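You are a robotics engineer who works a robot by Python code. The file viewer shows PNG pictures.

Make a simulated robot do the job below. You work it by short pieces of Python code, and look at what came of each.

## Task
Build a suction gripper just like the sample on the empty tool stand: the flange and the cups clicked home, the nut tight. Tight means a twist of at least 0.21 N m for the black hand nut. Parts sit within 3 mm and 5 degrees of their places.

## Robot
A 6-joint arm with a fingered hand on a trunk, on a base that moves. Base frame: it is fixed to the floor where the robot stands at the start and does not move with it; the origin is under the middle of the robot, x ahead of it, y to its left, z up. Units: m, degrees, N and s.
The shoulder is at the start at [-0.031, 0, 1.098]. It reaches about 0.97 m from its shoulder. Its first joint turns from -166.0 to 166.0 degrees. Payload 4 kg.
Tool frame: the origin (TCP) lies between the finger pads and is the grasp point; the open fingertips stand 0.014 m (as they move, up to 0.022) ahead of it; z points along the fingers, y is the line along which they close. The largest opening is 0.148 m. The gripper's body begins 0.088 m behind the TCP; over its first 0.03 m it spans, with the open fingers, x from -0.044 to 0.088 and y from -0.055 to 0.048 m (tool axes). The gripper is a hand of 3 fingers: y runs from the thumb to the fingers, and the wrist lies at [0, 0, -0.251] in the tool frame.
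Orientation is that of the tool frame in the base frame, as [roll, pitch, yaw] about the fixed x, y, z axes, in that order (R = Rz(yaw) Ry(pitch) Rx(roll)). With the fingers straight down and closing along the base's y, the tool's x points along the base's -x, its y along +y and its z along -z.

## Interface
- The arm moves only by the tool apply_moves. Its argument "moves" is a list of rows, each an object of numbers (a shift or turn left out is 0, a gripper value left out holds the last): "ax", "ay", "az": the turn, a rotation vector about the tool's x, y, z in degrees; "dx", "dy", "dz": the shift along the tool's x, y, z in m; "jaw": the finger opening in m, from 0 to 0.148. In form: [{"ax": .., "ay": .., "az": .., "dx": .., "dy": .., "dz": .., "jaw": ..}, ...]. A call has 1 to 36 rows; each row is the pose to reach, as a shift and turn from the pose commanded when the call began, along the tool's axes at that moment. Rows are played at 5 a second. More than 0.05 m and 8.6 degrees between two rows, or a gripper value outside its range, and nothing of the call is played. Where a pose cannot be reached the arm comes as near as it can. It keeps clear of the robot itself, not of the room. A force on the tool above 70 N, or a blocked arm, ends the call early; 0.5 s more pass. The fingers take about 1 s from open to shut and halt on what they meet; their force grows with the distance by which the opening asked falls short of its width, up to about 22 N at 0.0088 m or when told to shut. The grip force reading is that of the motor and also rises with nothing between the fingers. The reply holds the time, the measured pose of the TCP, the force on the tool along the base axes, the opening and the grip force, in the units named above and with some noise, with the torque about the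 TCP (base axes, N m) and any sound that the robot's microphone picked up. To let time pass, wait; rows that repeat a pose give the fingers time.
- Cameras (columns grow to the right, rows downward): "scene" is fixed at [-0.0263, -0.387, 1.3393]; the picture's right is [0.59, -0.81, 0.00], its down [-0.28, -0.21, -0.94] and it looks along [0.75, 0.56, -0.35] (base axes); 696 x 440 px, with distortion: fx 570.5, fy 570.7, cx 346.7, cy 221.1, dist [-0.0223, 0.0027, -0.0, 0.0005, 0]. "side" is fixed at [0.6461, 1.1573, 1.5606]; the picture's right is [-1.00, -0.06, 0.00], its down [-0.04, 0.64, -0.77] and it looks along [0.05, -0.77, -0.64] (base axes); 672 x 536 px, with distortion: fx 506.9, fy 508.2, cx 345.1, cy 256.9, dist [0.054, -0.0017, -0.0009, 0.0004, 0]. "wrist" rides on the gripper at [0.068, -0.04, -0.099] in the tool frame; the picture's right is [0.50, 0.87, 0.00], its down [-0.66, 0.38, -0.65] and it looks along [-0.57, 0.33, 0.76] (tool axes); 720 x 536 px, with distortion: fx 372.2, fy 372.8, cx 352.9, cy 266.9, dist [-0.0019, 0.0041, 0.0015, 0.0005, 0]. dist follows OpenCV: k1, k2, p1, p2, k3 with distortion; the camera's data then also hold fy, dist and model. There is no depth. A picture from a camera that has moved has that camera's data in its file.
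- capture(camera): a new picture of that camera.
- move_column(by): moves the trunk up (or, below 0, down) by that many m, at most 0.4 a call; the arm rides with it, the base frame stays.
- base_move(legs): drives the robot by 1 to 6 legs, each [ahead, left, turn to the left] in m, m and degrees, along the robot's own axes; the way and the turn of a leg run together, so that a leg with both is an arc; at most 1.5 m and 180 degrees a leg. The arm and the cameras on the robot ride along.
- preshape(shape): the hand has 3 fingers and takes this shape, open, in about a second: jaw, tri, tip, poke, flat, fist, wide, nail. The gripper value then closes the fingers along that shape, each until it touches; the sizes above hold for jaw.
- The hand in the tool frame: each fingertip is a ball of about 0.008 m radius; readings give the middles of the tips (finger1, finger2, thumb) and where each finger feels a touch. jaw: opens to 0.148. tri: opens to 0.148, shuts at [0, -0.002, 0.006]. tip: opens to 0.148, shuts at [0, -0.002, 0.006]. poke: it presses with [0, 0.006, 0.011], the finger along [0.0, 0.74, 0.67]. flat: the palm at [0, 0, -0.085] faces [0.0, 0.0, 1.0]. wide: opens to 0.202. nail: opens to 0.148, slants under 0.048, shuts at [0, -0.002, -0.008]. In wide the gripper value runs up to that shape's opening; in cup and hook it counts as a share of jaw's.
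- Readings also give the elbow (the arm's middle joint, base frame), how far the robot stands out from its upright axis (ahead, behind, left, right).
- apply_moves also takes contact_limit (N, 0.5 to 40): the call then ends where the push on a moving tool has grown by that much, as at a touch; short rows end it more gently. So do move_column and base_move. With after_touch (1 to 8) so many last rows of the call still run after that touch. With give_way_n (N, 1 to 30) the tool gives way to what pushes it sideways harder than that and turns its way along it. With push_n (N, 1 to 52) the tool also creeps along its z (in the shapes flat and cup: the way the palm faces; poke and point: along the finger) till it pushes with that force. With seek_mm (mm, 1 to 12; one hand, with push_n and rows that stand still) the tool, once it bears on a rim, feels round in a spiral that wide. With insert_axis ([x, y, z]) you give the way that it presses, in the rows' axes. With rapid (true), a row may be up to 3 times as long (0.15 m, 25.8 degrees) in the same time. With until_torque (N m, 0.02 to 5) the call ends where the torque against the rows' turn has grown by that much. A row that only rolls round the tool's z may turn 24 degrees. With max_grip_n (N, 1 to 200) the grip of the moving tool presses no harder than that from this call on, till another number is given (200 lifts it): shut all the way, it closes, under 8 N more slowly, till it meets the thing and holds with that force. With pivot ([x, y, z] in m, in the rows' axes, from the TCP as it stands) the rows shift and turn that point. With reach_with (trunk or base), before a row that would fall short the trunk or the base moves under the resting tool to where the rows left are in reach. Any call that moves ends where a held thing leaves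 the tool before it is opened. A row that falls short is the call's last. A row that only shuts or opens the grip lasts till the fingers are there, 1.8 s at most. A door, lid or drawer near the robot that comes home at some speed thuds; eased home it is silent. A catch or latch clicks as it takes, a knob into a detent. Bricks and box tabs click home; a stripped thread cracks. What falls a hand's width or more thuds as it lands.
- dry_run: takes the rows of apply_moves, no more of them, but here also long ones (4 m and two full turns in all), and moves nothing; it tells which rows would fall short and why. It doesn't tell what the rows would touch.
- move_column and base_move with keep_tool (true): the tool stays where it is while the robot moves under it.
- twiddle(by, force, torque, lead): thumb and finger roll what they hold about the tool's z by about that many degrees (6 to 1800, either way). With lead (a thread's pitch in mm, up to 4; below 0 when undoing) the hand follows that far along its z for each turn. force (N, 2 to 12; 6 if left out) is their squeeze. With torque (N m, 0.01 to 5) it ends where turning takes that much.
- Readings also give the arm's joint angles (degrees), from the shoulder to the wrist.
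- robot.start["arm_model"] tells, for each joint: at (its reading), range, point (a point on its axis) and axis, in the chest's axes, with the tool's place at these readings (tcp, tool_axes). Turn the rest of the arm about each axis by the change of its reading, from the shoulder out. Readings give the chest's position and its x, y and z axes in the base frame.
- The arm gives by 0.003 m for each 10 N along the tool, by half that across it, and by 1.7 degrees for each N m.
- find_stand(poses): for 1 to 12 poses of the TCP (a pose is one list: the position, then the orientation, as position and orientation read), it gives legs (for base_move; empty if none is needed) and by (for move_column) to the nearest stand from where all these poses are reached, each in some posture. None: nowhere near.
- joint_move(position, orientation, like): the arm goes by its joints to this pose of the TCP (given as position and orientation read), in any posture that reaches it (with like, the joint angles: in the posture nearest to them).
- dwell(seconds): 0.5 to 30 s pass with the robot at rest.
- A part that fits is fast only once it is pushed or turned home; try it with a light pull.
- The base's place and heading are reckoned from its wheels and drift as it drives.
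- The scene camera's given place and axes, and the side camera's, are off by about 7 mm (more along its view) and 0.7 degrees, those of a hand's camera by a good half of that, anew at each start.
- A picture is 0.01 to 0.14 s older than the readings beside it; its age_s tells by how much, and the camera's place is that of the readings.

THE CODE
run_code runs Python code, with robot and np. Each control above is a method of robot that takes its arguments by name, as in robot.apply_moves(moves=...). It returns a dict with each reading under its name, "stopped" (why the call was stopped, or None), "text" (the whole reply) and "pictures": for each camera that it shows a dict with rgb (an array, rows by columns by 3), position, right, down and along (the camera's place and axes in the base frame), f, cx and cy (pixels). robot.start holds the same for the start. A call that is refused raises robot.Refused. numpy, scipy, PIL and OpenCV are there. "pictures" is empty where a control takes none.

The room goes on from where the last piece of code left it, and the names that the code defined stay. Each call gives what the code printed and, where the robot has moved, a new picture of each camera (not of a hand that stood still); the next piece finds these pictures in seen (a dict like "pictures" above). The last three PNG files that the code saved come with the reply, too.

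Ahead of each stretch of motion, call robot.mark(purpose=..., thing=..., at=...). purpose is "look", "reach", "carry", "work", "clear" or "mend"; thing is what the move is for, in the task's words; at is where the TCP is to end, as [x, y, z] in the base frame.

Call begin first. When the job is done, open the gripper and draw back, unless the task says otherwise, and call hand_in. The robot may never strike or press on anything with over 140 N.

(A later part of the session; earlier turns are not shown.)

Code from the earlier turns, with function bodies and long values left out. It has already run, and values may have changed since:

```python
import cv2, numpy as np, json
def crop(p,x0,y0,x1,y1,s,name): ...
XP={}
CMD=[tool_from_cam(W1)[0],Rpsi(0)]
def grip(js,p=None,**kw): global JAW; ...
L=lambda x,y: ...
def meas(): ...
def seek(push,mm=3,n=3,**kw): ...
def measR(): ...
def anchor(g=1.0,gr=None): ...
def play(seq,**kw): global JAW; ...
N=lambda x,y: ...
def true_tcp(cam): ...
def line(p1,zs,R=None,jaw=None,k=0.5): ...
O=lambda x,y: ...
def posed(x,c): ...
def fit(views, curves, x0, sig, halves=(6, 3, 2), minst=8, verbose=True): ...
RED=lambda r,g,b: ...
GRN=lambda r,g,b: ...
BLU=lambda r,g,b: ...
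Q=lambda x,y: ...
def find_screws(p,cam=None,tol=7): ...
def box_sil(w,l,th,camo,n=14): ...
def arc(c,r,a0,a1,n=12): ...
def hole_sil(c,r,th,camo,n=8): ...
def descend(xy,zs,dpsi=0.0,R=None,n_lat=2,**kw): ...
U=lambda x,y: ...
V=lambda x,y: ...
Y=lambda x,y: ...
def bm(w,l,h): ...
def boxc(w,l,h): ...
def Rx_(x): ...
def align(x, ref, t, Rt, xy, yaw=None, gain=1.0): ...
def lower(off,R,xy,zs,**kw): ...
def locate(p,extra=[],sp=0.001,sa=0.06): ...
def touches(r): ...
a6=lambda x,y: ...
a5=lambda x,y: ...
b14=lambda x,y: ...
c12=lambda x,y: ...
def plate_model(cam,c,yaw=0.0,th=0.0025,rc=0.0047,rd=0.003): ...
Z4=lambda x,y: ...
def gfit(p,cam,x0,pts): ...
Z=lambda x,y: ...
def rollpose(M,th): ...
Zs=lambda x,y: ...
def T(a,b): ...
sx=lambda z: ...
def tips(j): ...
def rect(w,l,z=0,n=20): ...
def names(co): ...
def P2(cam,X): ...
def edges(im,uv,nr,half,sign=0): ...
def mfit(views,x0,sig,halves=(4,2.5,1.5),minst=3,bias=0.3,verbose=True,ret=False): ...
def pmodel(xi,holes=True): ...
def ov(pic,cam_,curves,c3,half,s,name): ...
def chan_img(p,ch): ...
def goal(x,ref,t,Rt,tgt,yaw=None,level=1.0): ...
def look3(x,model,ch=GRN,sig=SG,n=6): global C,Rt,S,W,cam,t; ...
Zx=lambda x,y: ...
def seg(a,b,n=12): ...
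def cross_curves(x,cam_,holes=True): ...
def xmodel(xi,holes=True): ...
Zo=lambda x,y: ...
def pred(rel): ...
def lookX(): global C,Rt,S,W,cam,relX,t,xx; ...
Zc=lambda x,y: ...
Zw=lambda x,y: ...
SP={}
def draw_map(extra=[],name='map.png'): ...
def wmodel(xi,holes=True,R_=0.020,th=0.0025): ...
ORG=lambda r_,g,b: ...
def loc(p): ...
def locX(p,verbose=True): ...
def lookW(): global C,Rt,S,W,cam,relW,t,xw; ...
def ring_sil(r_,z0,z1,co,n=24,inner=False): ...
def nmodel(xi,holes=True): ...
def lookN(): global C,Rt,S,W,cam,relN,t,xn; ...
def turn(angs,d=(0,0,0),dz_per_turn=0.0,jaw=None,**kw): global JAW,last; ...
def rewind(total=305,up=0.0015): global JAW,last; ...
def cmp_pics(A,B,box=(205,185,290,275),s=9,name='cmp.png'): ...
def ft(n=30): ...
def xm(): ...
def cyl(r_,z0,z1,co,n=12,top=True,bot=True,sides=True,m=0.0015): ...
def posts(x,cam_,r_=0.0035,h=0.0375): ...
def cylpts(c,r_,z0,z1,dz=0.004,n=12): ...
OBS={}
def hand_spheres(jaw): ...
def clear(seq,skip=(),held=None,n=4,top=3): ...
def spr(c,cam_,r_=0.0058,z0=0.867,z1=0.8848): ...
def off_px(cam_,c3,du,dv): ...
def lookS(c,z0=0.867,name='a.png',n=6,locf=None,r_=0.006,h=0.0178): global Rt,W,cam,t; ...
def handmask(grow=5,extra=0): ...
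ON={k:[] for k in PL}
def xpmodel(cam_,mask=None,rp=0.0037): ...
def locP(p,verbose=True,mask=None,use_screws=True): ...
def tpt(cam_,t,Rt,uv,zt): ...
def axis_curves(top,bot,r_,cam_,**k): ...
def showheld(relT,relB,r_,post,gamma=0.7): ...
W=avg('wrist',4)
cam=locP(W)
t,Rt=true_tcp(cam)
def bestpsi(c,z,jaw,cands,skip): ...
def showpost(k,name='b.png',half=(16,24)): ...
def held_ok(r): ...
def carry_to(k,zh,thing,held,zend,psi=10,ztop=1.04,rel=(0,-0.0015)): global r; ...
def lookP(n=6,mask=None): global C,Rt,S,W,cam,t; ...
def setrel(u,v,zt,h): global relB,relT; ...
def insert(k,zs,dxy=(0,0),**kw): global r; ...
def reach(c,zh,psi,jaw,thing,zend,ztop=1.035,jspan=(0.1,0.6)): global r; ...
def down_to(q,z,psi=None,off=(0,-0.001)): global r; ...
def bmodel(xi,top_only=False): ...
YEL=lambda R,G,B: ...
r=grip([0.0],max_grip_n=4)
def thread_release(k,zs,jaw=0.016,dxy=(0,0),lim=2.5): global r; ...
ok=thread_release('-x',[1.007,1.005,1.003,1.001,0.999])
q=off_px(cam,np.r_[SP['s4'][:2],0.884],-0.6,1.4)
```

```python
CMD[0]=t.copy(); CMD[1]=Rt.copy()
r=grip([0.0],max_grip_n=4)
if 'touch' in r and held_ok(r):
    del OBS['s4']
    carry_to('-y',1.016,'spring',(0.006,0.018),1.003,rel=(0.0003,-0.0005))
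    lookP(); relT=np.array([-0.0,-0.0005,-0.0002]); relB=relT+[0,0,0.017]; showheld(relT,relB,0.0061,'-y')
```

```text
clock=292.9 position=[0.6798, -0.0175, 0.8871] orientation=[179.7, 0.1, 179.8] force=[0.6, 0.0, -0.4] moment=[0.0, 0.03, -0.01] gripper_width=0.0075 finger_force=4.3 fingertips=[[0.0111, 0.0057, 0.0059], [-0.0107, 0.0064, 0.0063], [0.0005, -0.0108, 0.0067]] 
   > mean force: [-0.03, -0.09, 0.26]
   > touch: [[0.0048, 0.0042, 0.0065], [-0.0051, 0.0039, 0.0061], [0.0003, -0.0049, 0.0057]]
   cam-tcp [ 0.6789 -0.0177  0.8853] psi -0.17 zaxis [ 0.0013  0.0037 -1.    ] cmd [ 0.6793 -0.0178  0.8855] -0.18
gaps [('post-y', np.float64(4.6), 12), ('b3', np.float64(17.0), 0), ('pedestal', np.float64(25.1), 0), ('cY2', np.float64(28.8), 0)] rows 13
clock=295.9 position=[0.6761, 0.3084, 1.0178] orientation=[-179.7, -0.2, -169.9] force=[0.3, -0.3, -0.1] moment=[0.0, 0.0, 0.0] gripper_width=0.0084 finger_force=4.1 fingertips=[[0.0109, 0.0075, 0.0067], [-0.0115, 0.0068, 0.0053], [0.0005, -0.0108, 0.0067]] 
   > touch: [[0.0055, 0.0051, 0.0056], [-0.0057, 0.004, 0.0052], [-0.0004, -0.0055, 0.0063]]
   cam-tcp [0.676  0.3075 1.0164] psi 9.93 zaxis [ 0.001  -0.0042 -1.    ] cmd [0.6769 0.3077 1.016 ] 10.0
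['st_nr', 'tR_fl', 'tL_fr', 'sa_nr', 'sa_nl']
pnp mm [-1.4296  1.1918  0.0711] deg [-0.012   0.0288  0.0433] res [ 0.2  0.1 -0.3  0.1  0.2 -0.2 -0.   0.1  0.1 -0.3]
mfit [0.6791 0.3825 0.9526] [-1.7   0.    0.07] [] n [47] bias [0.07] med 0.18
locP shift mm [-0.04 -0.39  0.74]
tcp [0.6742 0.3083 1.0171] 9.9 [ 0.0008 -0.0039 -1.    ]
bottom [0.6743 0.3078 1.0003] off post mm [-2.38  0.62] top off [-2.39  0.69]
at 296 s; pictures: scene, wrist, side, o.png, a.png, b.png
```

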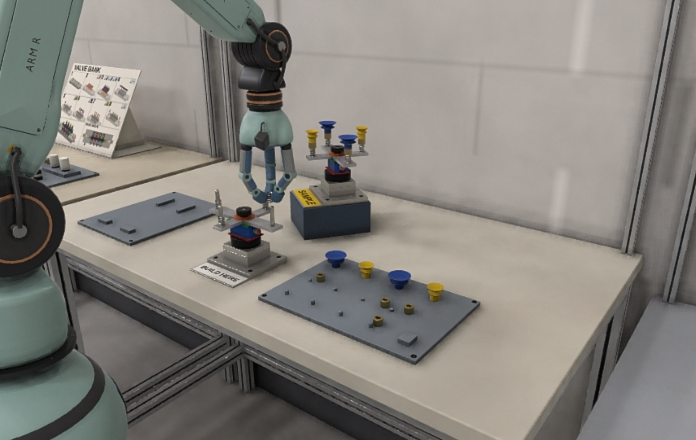

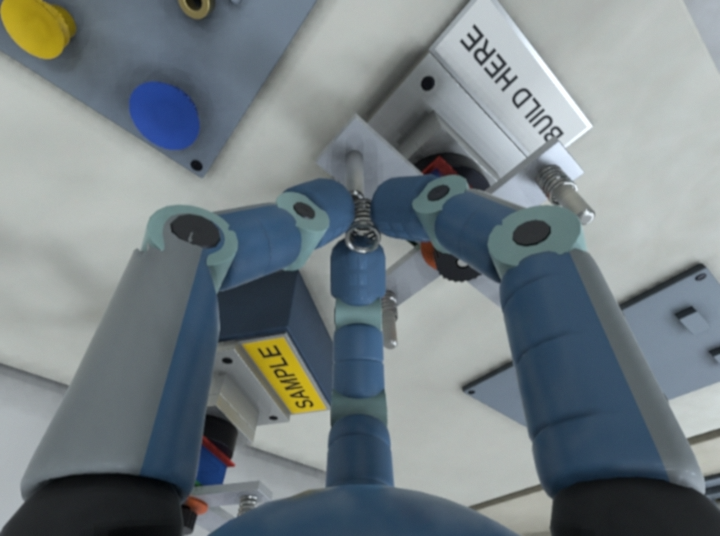

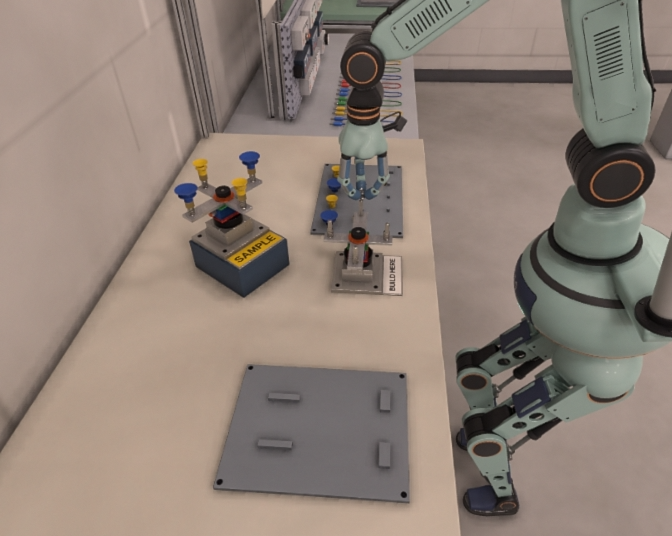

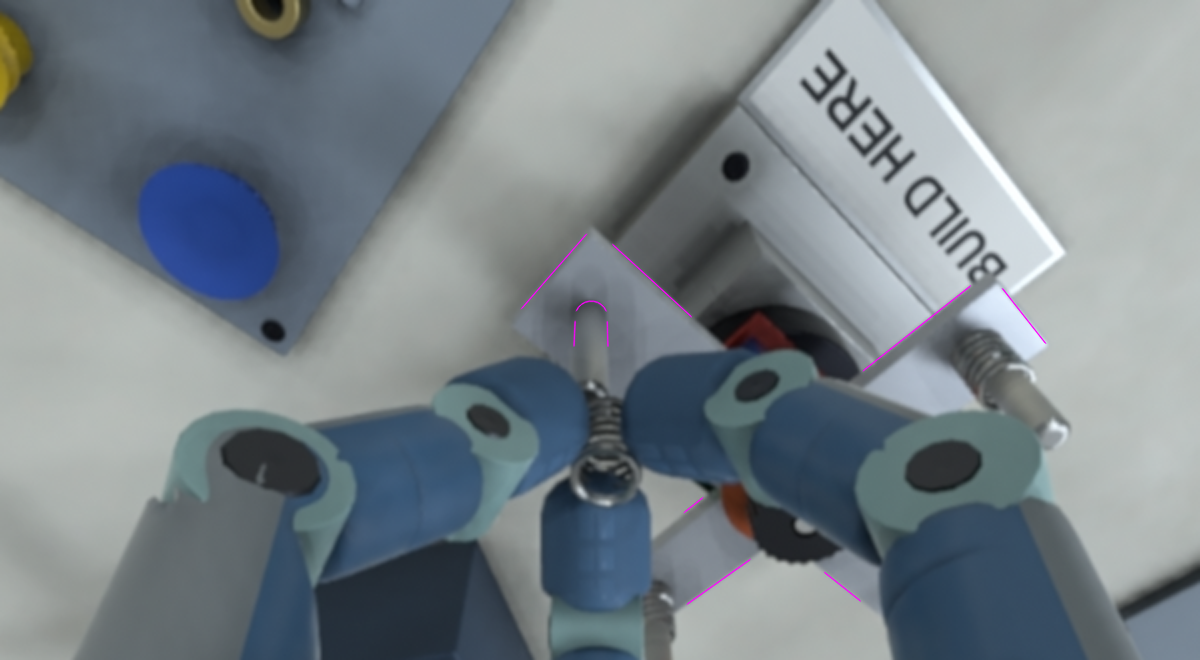

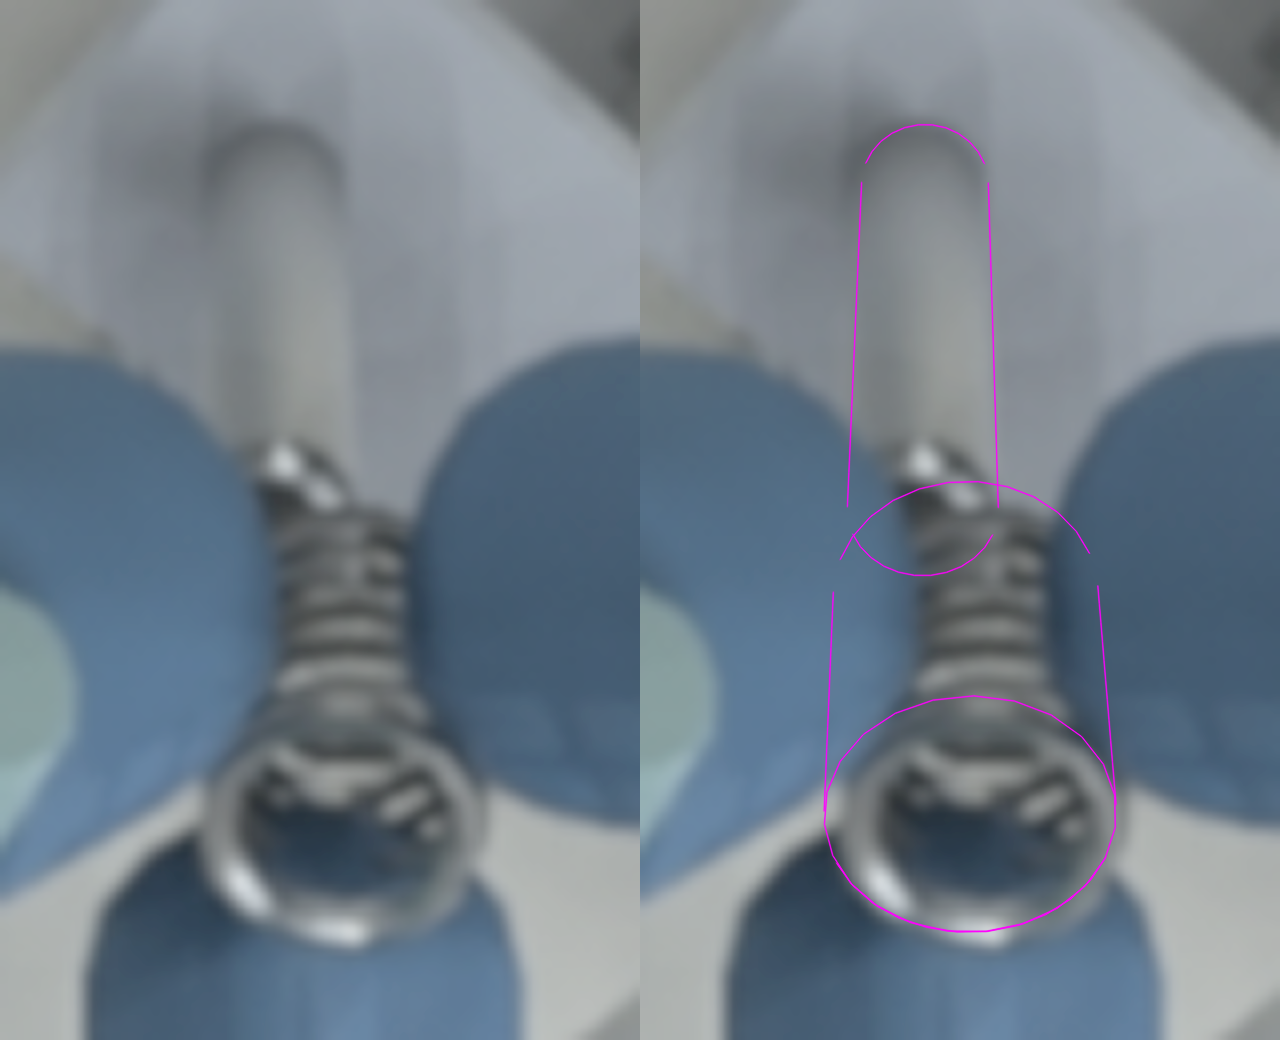

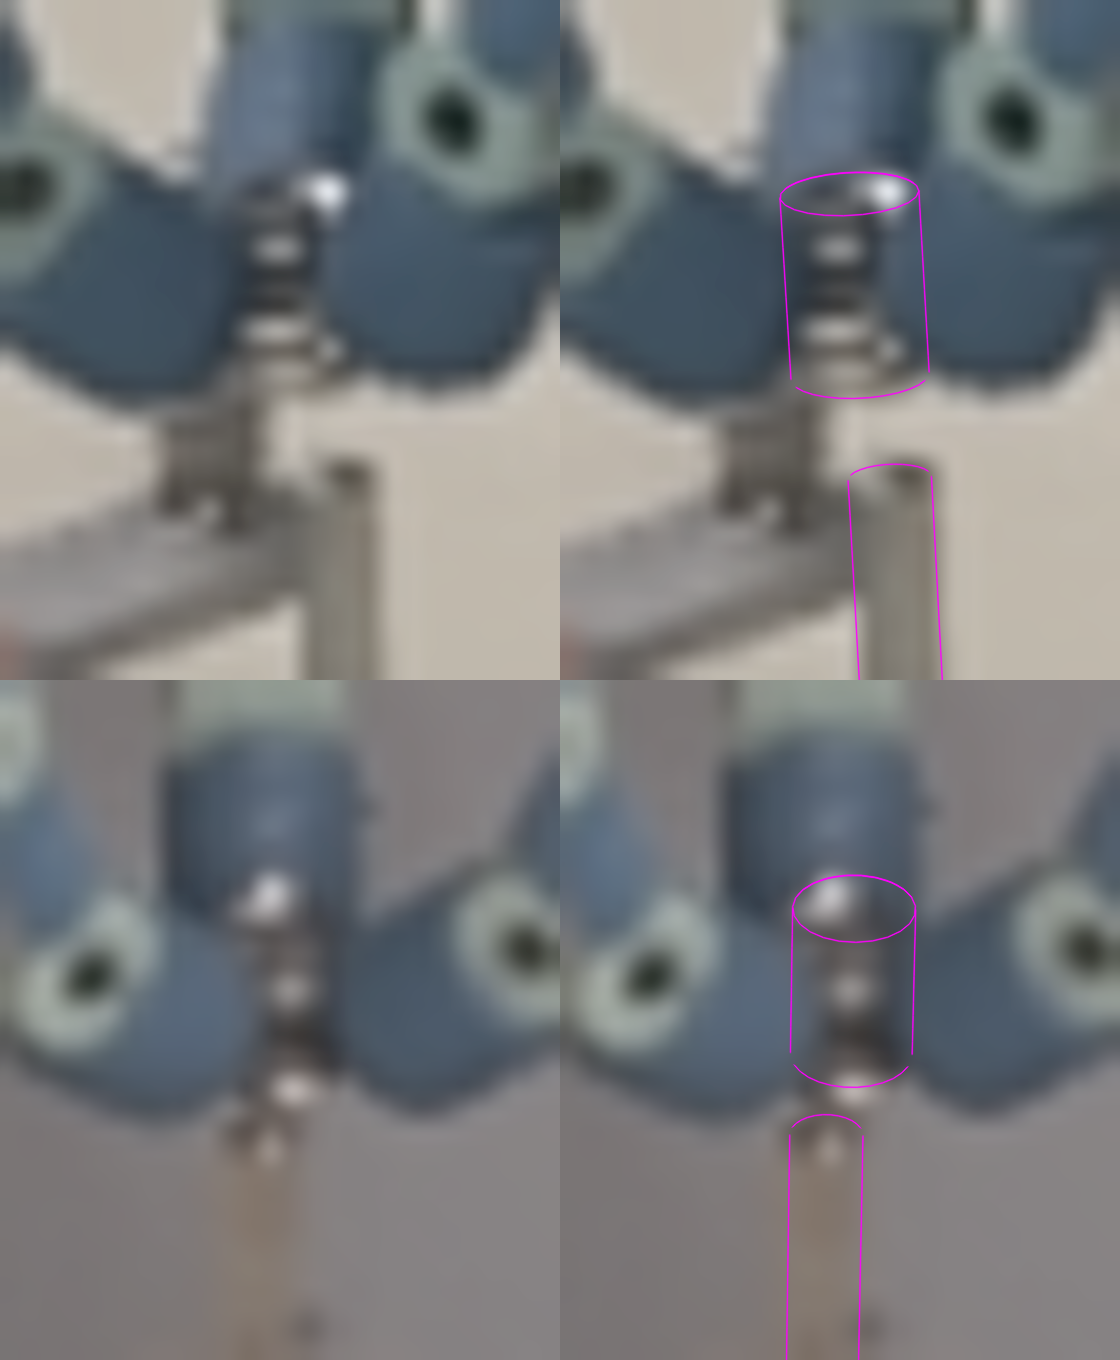

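```python
setrel(345,826,-0.0005,0.0168)
insert('-y',[1.0145,1.012,1.0102,1.0095],dxy=(-0.0003,0.0001))
lookP(); showheld(relT,relB,0.0061,'-y')
```

```text
rel [ 0.0001  0.0002 -0.0005]
shift mm [ 2.33 -1.22]
clock=297.2 position=[0.6807, 0.3058, 1.0083] orientation=[-179.8, -0.1, -169.9] force=[-0.9, 0.5, -0.1] moment=[0.03, 0.01, 0.0] gripper_width=0.0084 finger_force=4.0 fingertips=[[0.0095, 0.0055, 0.005], [-0.01, 0.0049, 0.0041], [-0.0004, -0.0092, 0.0054]] 
   > touch: [[0.0051, 0.0043, 0.005], [-0.0041, 0.0028, 0.0039], [0.0012, -0.0047, 0.0046]]
   cam-tcp [0.6798 0.3065 1.0083] psi 9.96 zaxis [-0.0008 -0.0014 -1.    ] cmd [0.6766 0.3071 1.0095] 9.85
['st_nr', 'tR_fl', 'tL_fr', 'sa_nr', 'sa_nl']
pnp mm [-0.4903  0.2239  0.1797] deg [-0.0214  0.0128  0.0292] res [ 0.1  0.  -0.2  0.   0.1 -0.2  0.   0.1  0.1 -0.1]
mfit [0.6792 0.3825 0.9529] [-1.75  0.02  0.06] [] n [45] bias [0.15] med 0.16
locP shift mm [-0.12 -0.4   0.41]
tcp [0.679  0.3063 1.0088] 9.9 [-0.001  -0.0017 -1.    ]
bottom [0.6788 0.3064 0.9925] off post mm [ 2.11 -0.7 ] top off [ 2.13 -0.67]
at 297 s; pictures: scene, wrist, side, o.png, a.png, b.png
```

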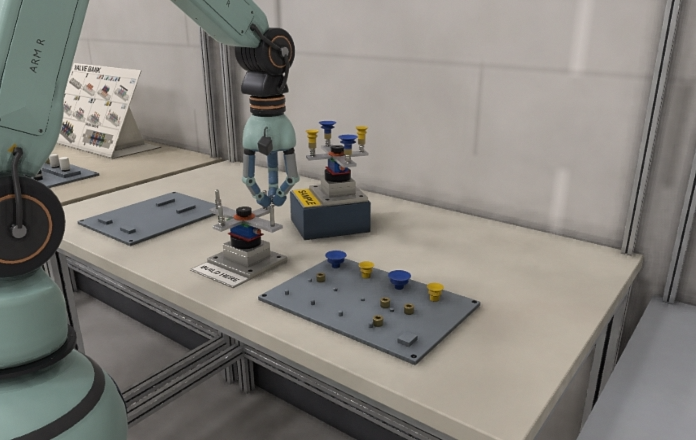

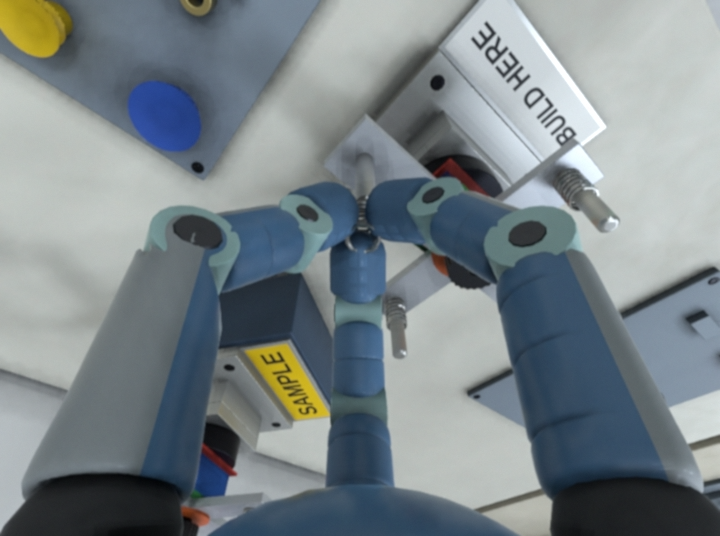

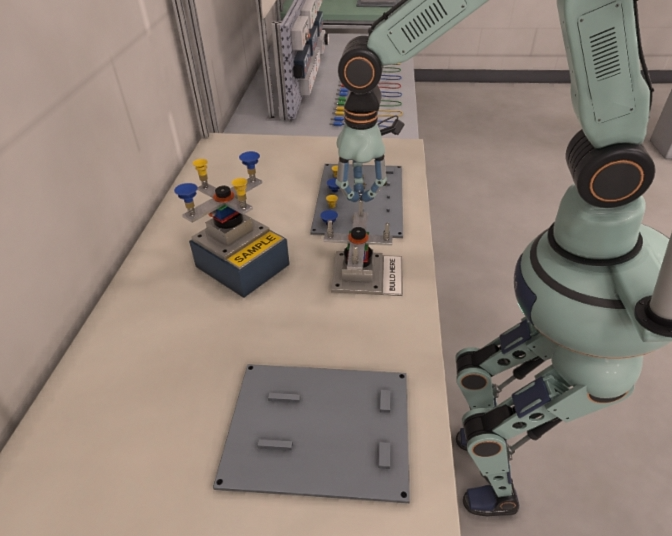

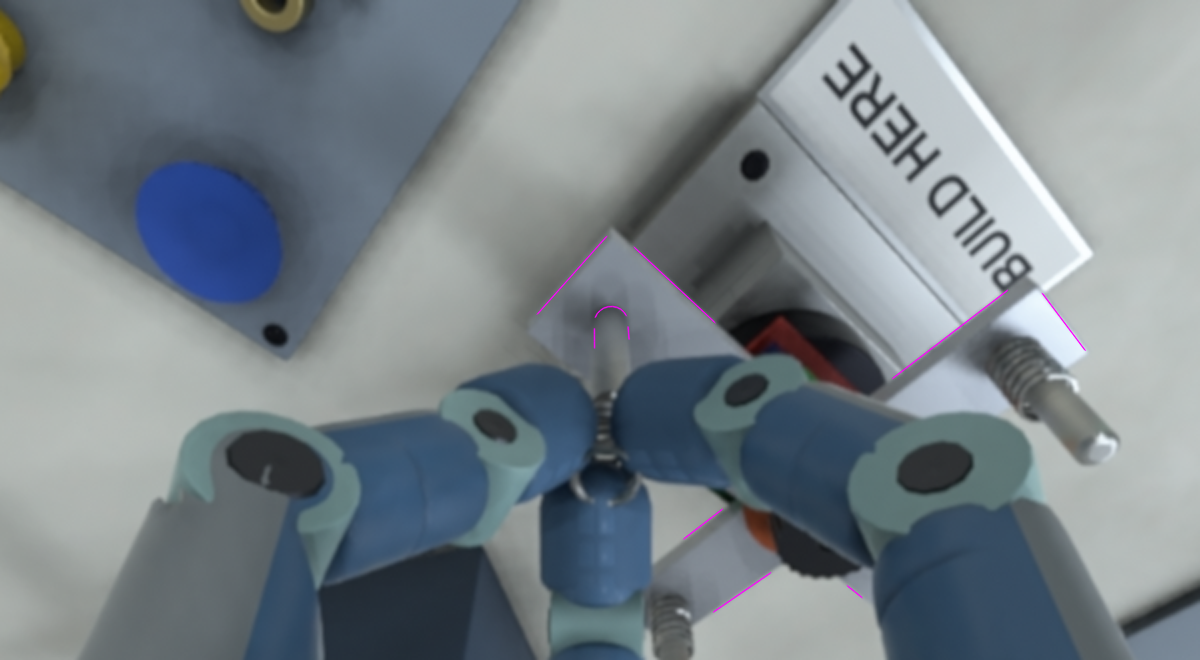

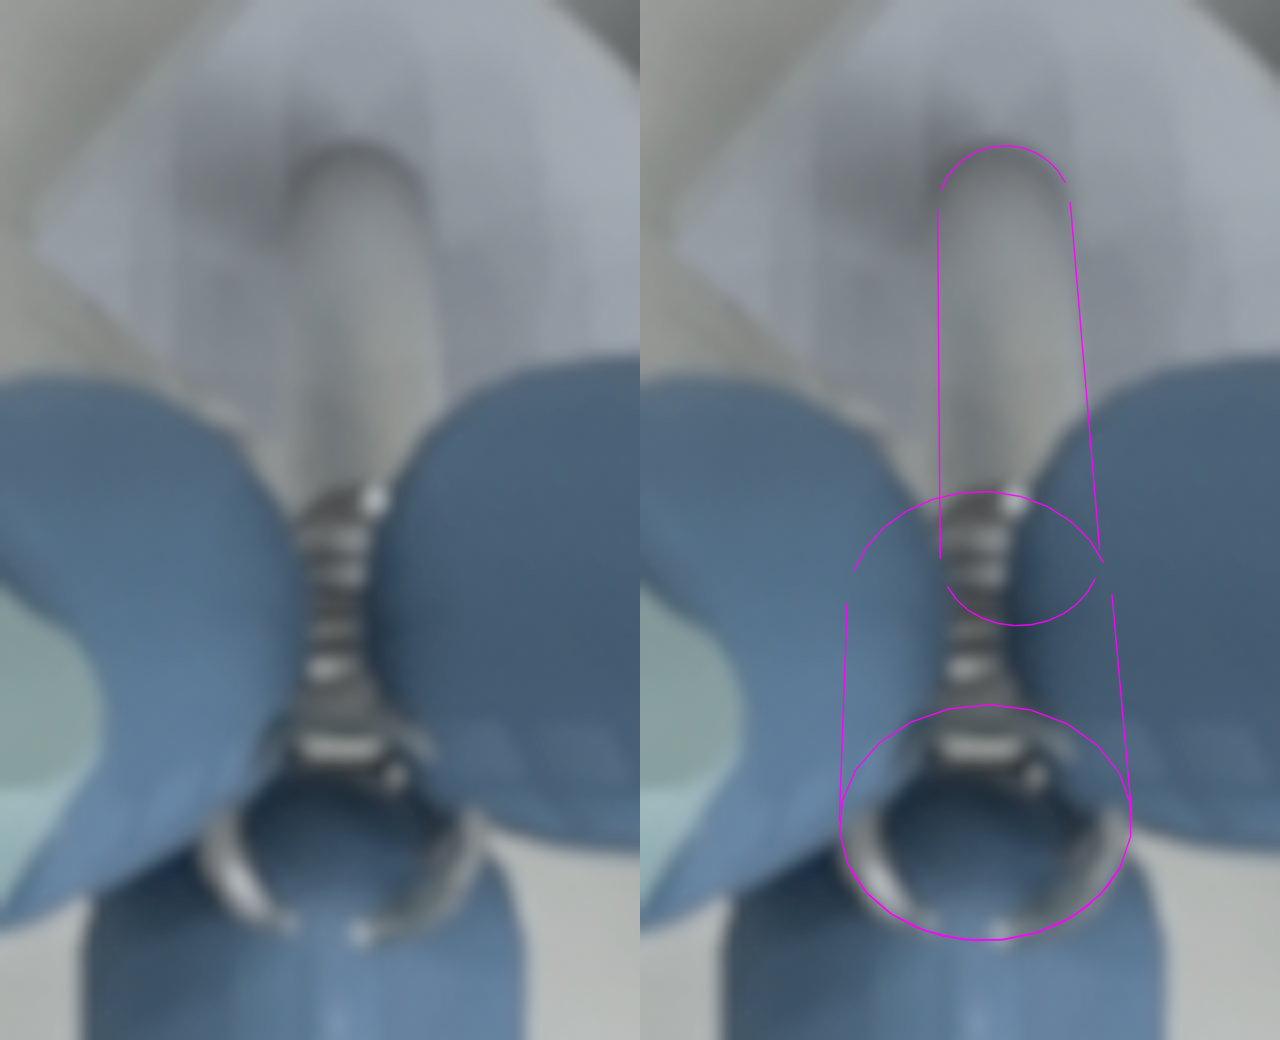

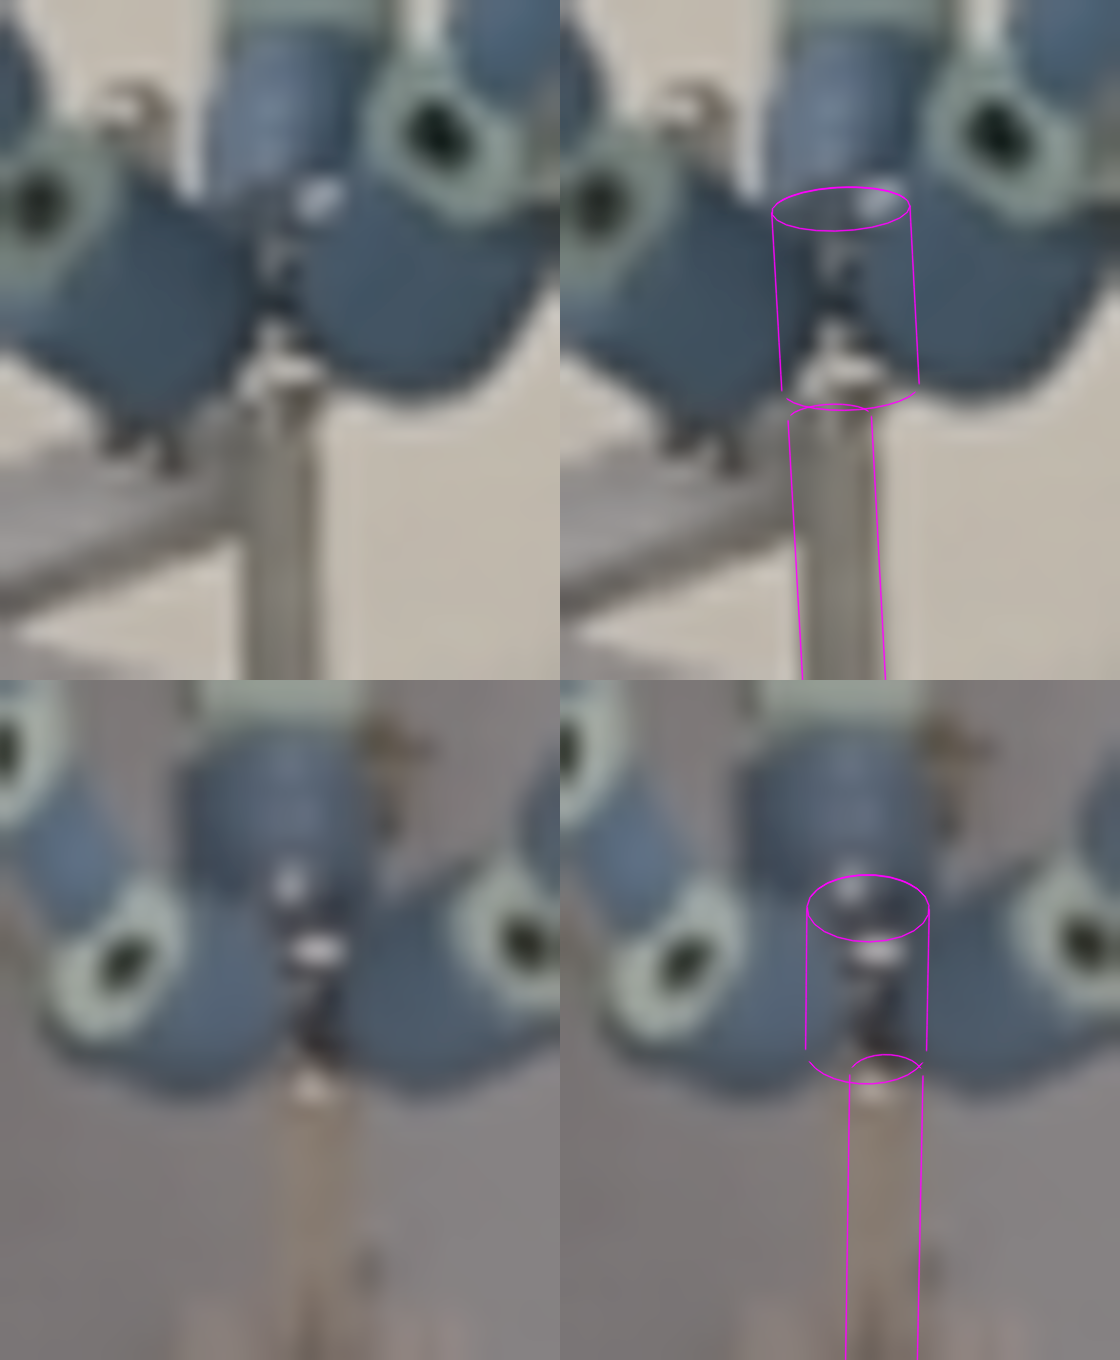

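```python
CMD[0]=t.copy(); CMD[1]=Rt.copy()
r=descend(t[:2]+[-0.0019,0.0004],[1.0082,1.0068,1.005,1.0032],n_lat=1,contact_limit=2.5)
lookP(); showheld(relT,relB,0.0061,'-y')
```

```text
clock=298.5 position=[0.6783, 0.3067, 1.0015] orientation=[-179.8, -0.1, -169.8] force=[0.3, 0.4, -0.3] moment=[0.0, 0.02, 0.03] gripper_width=0.0086 finger_force=3.7 fingertips=[[0.0079, 0.0057, 0.0042], [-0.0088, 0.0049, 0.0055], [0.0002, -0.009, 0.0042]] 
   > touch: [[0.0052, 0.0032, 0.0039], [-0.005, 0.0029, 0.0037], [0.0002, -0.0051, 0.0038]]
   cam-tcp [0.6786 0.306  1.0016] psi 9.99 zaxis [-0.0017 -0.0016 -1.    ] cmd [0.6771 0.3067 1.0032] 9.91
['st_nr', 'tR_fl', 'sa_nr', 'sa_nl']
pnp mm [-0.758   1.1174  0.87  ] deg [0.     0.0059 0.0249] res [ 0.1  0.  -0.2  0.   0.   0.1  0.2 -0.1]
mfit [0.6792 0.3819 0.9536] [-1.77  0.03  0.08] [] n [43] bias [0.08] med 0.2
locP shift mm [-0.15  0.23 -0.33]
tcp [0.6775 0.3074 1.0022] 10.0 [-0.0014 -0.0017 -1.    ]
bottom [0.6774 0.3075 0.9859] off post mm [0.64 0.39] top off [0.66 0.41]
at 299 s; pictures: scene, wrist, side, o.png, a.png, b.png
```

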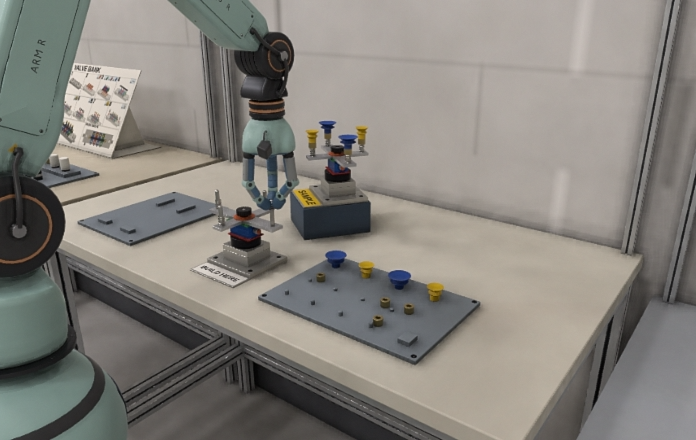

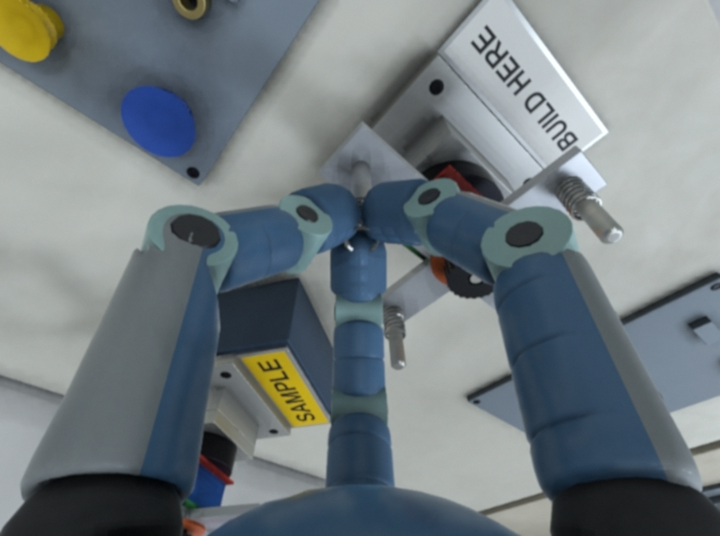

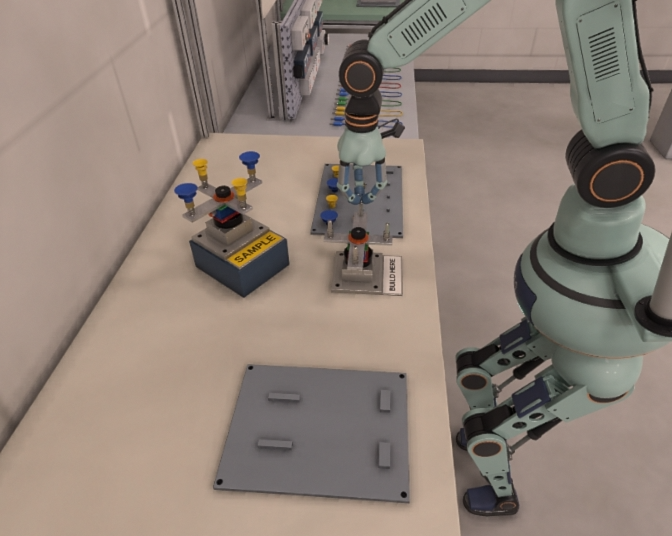

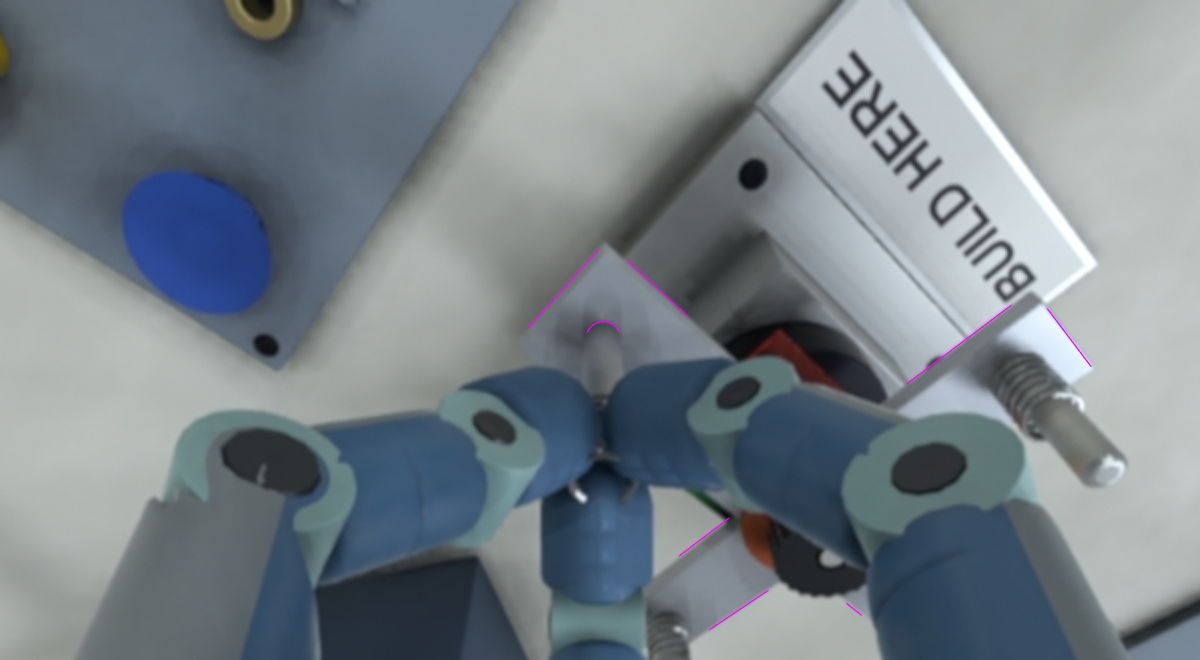

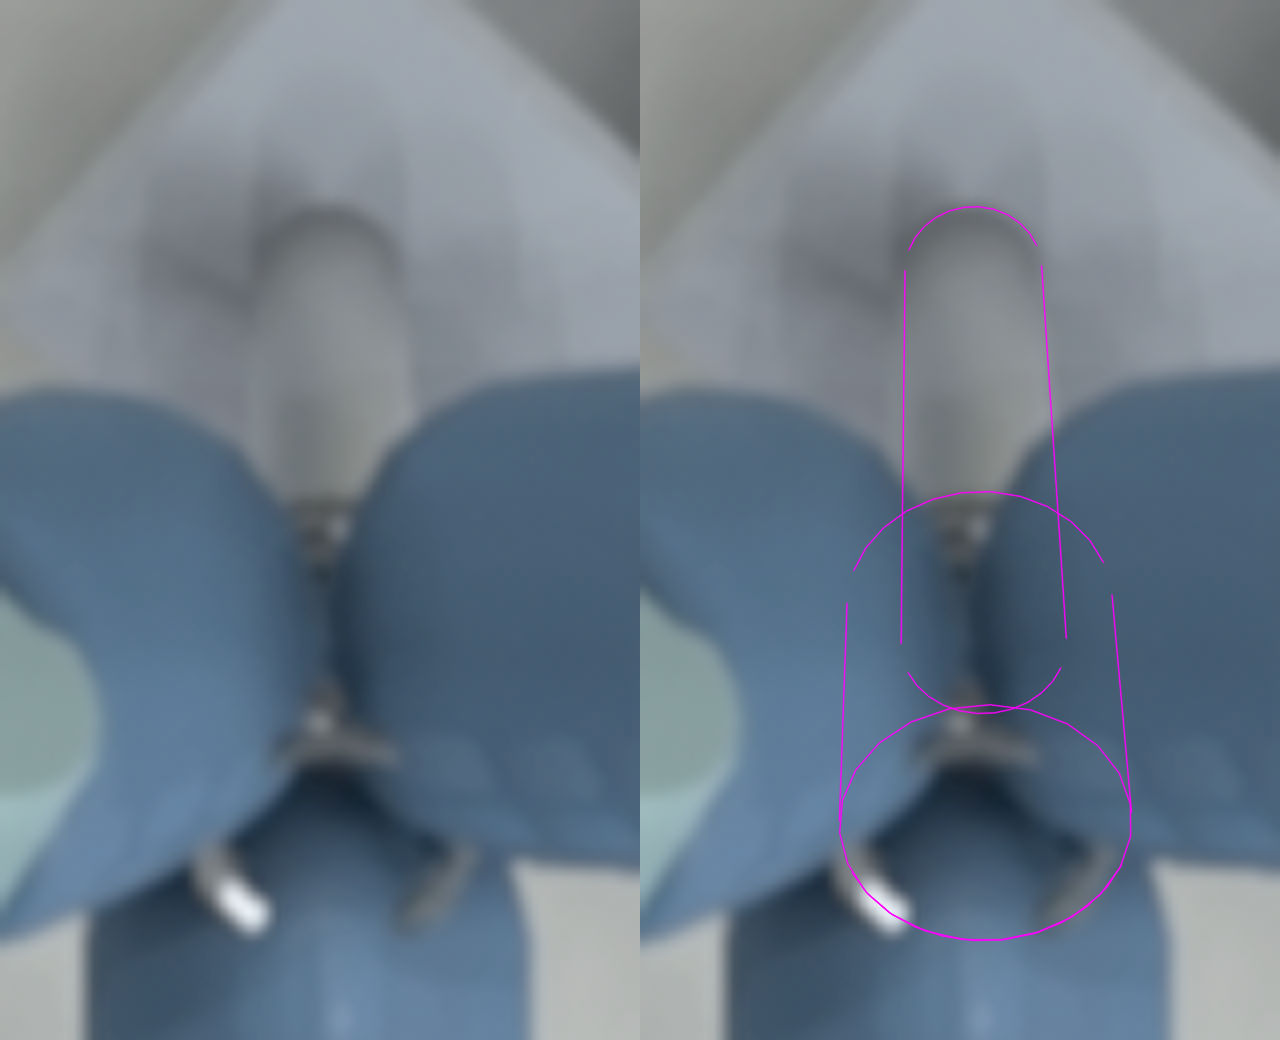

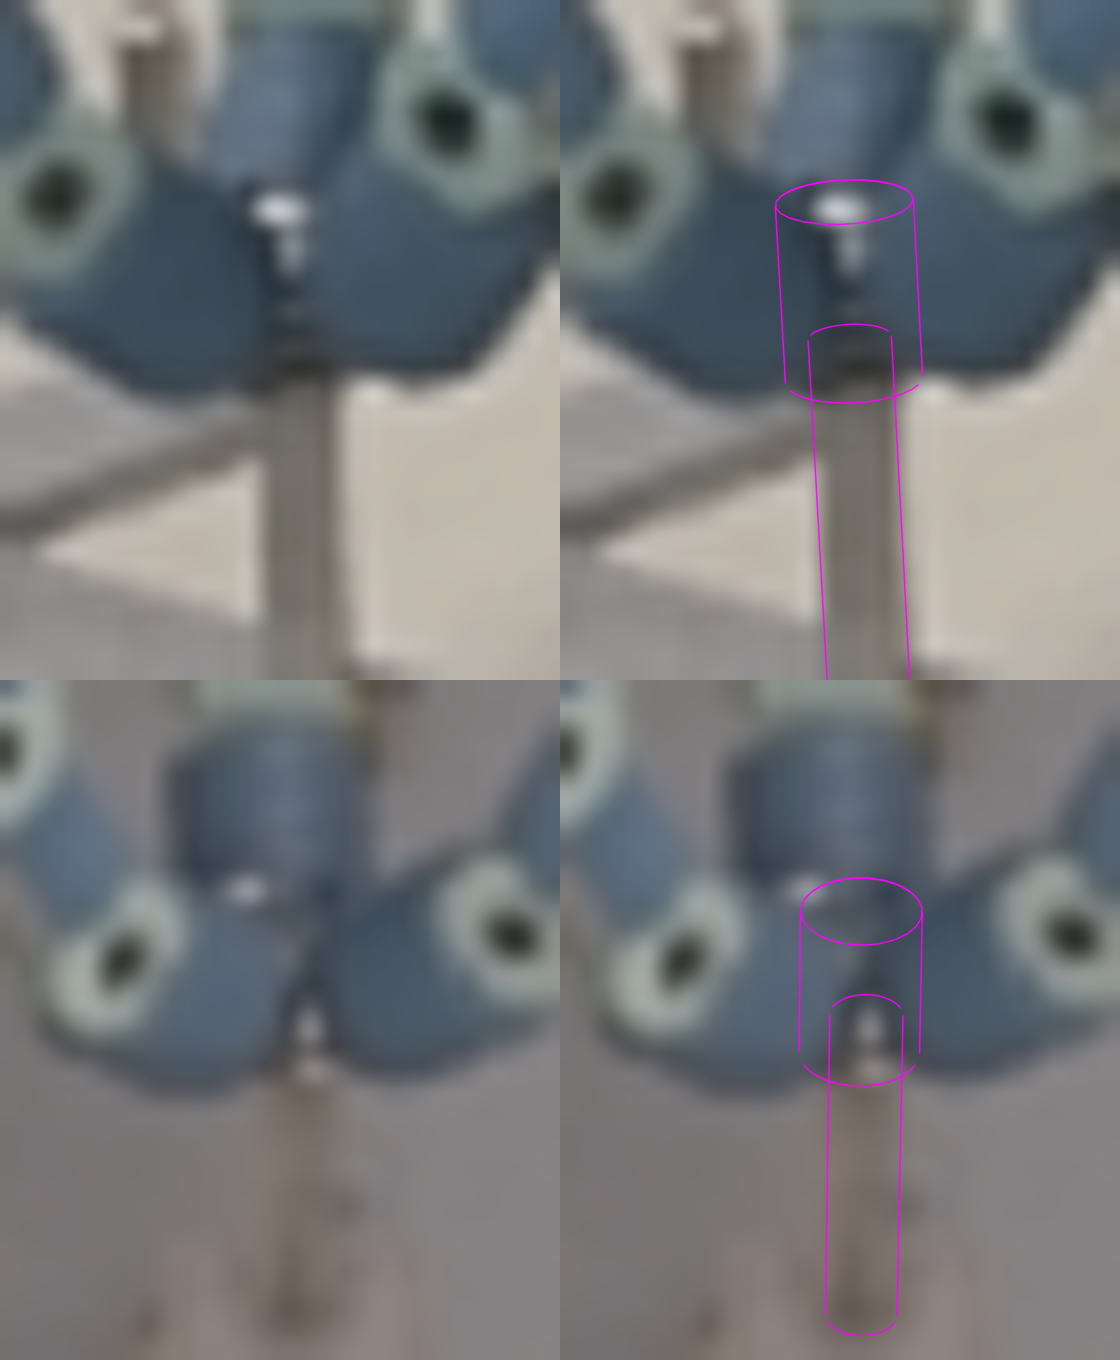

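```python
CMD[0]=t.copy(); CMD[1]=Rt.copy()
robot.mark(purpose='clear',thing='spring',at=list(t))
r=grip([0.018],max_grip_n=200); ON['-y']=['spring']
lookP(); showpost('-y'); crop(W,320,135,400,265,8,'a.png')
for k,cands in(('b1',[-30,-15,0,15,30]),('b2',[-30,-15,0,15,30]),('b3',[-30,-15,0,15,30]),('b4',[-30,-15,0,15,30])):
    print(k); bestpsi(XP[k],0.8832,0.019,cands,(k,))
```

```text
clock=299.8 position=[0.6782, 0.3067, 1.0016] orientation=[-179.8, -0.1, -169.9] force=[0.5, -0.4, -0.4] moment=[0.0, 0.05, 0.02] gripper_width=0.0177 finger_force=0.1 fingertips=[[0.0139, 0.0082, 0.0051], [-0.0136, 0.0082, 0.0061], [-0.0003, -0.0157, 0.0066]] 
   > mean force: [0.02, -0.29, 0.11]
   cam-tcp [0.6785 0.306  1.0017] psi 9.98 zaxis [-0.0014 -0.0014 -1.    ] cmd [0.6775 0.3074 1.0022] 9.97
['st_nr', 'tR_fl', 'tL_fr', 'sa_nr', 'sa_nl']
pnp mm [-0.9294  1.0658  0.9364] deg [-0.0187  0.0049  0.0308] res [ 0.1  0.  -0.3  0.  -0.  -0.2  0.1  0.2  0.2 -0. ]
mfit [0.6794 0.3824 0.9532] [-1.63 -0.02  0.03] [] n [35] bias [0.32] med 0.16
locP shift mm [-0.25 -0.29  0.12]
tcp [0.677  0.3068 1.0027] 9.8 [-0.002  -0.0009 -1.    ]
b1
-30 gaps [('pegs', np.float64(-3.6), 0), ('cB1', np.float64(3.6), 0), ('cross', np.float64(39.0), 0)] rows 1
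-15 gaps [('pegs', np.float64(-3.5), 0), ('cB1', np.float64(2.2), 0), ('post-y', np.float64(45.2), 0)] rows 1
0 gaps [('pegs', np.float64(-2.8), 0), ('cB1', np.float64(4.7), 0), ('cY1', np.float64(41.8), 0)] rows 1
15 gaps [('pegs', np.float64(0.7), 0), ('cB1', np.float64(10.2), 0), ('cY1', np.float64(34.5), 0)] rows 1
30 gaps [('pegs', np.float64(5.1), 0), ('cB1', np.float64(17.6), 0), ('cY1', np.float64(28.9), 0)] rows 1
b2
-30 gaps [('pegs', np.float64(-3.8), 0), ('b3', np.float64(9.1), 0), ('cB2', np.float64(10.0), 0)] rows 1
-15 gaps [('pegs', np.float64(-3.8), 0), ('b3', np.float64(3.0), 0), ('cB2', np.float64(8.6), 0)] rows 1
0 gaps [('pegs', np.float64(-2.1), 0), ('b3', np.float64(-0.6), 0), ('cB2', np.float64(10.9), 0)] rows 1
15 gaps [('b3', np.float64(-0.7), 0), ('pegs', np.float64(1.7), 0), ('cB2', np.float64(16.3), 0)] rows 1
30 gaps [('b3', np.float64(3.1), 0), ('pegs', np.float64(5.8), 0), ('b4', np.float64(17.0), 0)] rows 1
b3
-30 gaps [('pegs', np.float64(-2.6), 0), ('b2', np.float64(3.1), 0), ('cY2', np.float64(9.7), 0)] rows 1
-15 gaps [('pegs', np.float64(-0.4), 0), ('b2', np.float64(8.9), 0), ('cY2', np.float64(14.4), 0)] rows 1
0 gaps [('pegs', np.float64(3.8), 0), ('b2', np.float64(15.4), 0), ('b4', np.float64(17.9), 0)] rows 1
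15 gaps [('pegs', np.float64(8.8), 0), ('b2', np.float64(15.7), 0), ('b4', np.float64(16.9), 0)] rows 1
30 gaps [('b2', np.float64(9.1), 0), ('pegs', np.float64(11.9), 0), ('b4', np.float64(19.2), 0)] rows 1
b4
-30 gaps [('pegs', np.float64(2.1), 0), ('b2', np.float64(17.0), 0), ('pedestal', np.float64(17.5), 0)] rows 1
-15 gaps [('pegs', np.float64(-0.5), 0), ('b2', np.float64(13.5), 0), ('pedestal', np.float64(14.7), 0)] rows 1
0 gaps [('pegs', np.float64(-2.0), 0), ('b2', np.float64(13.8), 0), ('pedestal', np.float64(15.5), 0)] rows 1
15 gaps [('pegs', np.float64(-2.2), 0), ('b2', np.float64(16.9), 0), ('pedestal', np.float64(18.3), 0)] rows 1
30 gaps [('pegs', np.float64(-0.8), 0), ('b2', np.float64(22.5), 0), ('pedestal', np.float64(23.7), 0)] rows 1
at 300 s; pictures: scene, wrist, side, o.png, b.png, a.png
```

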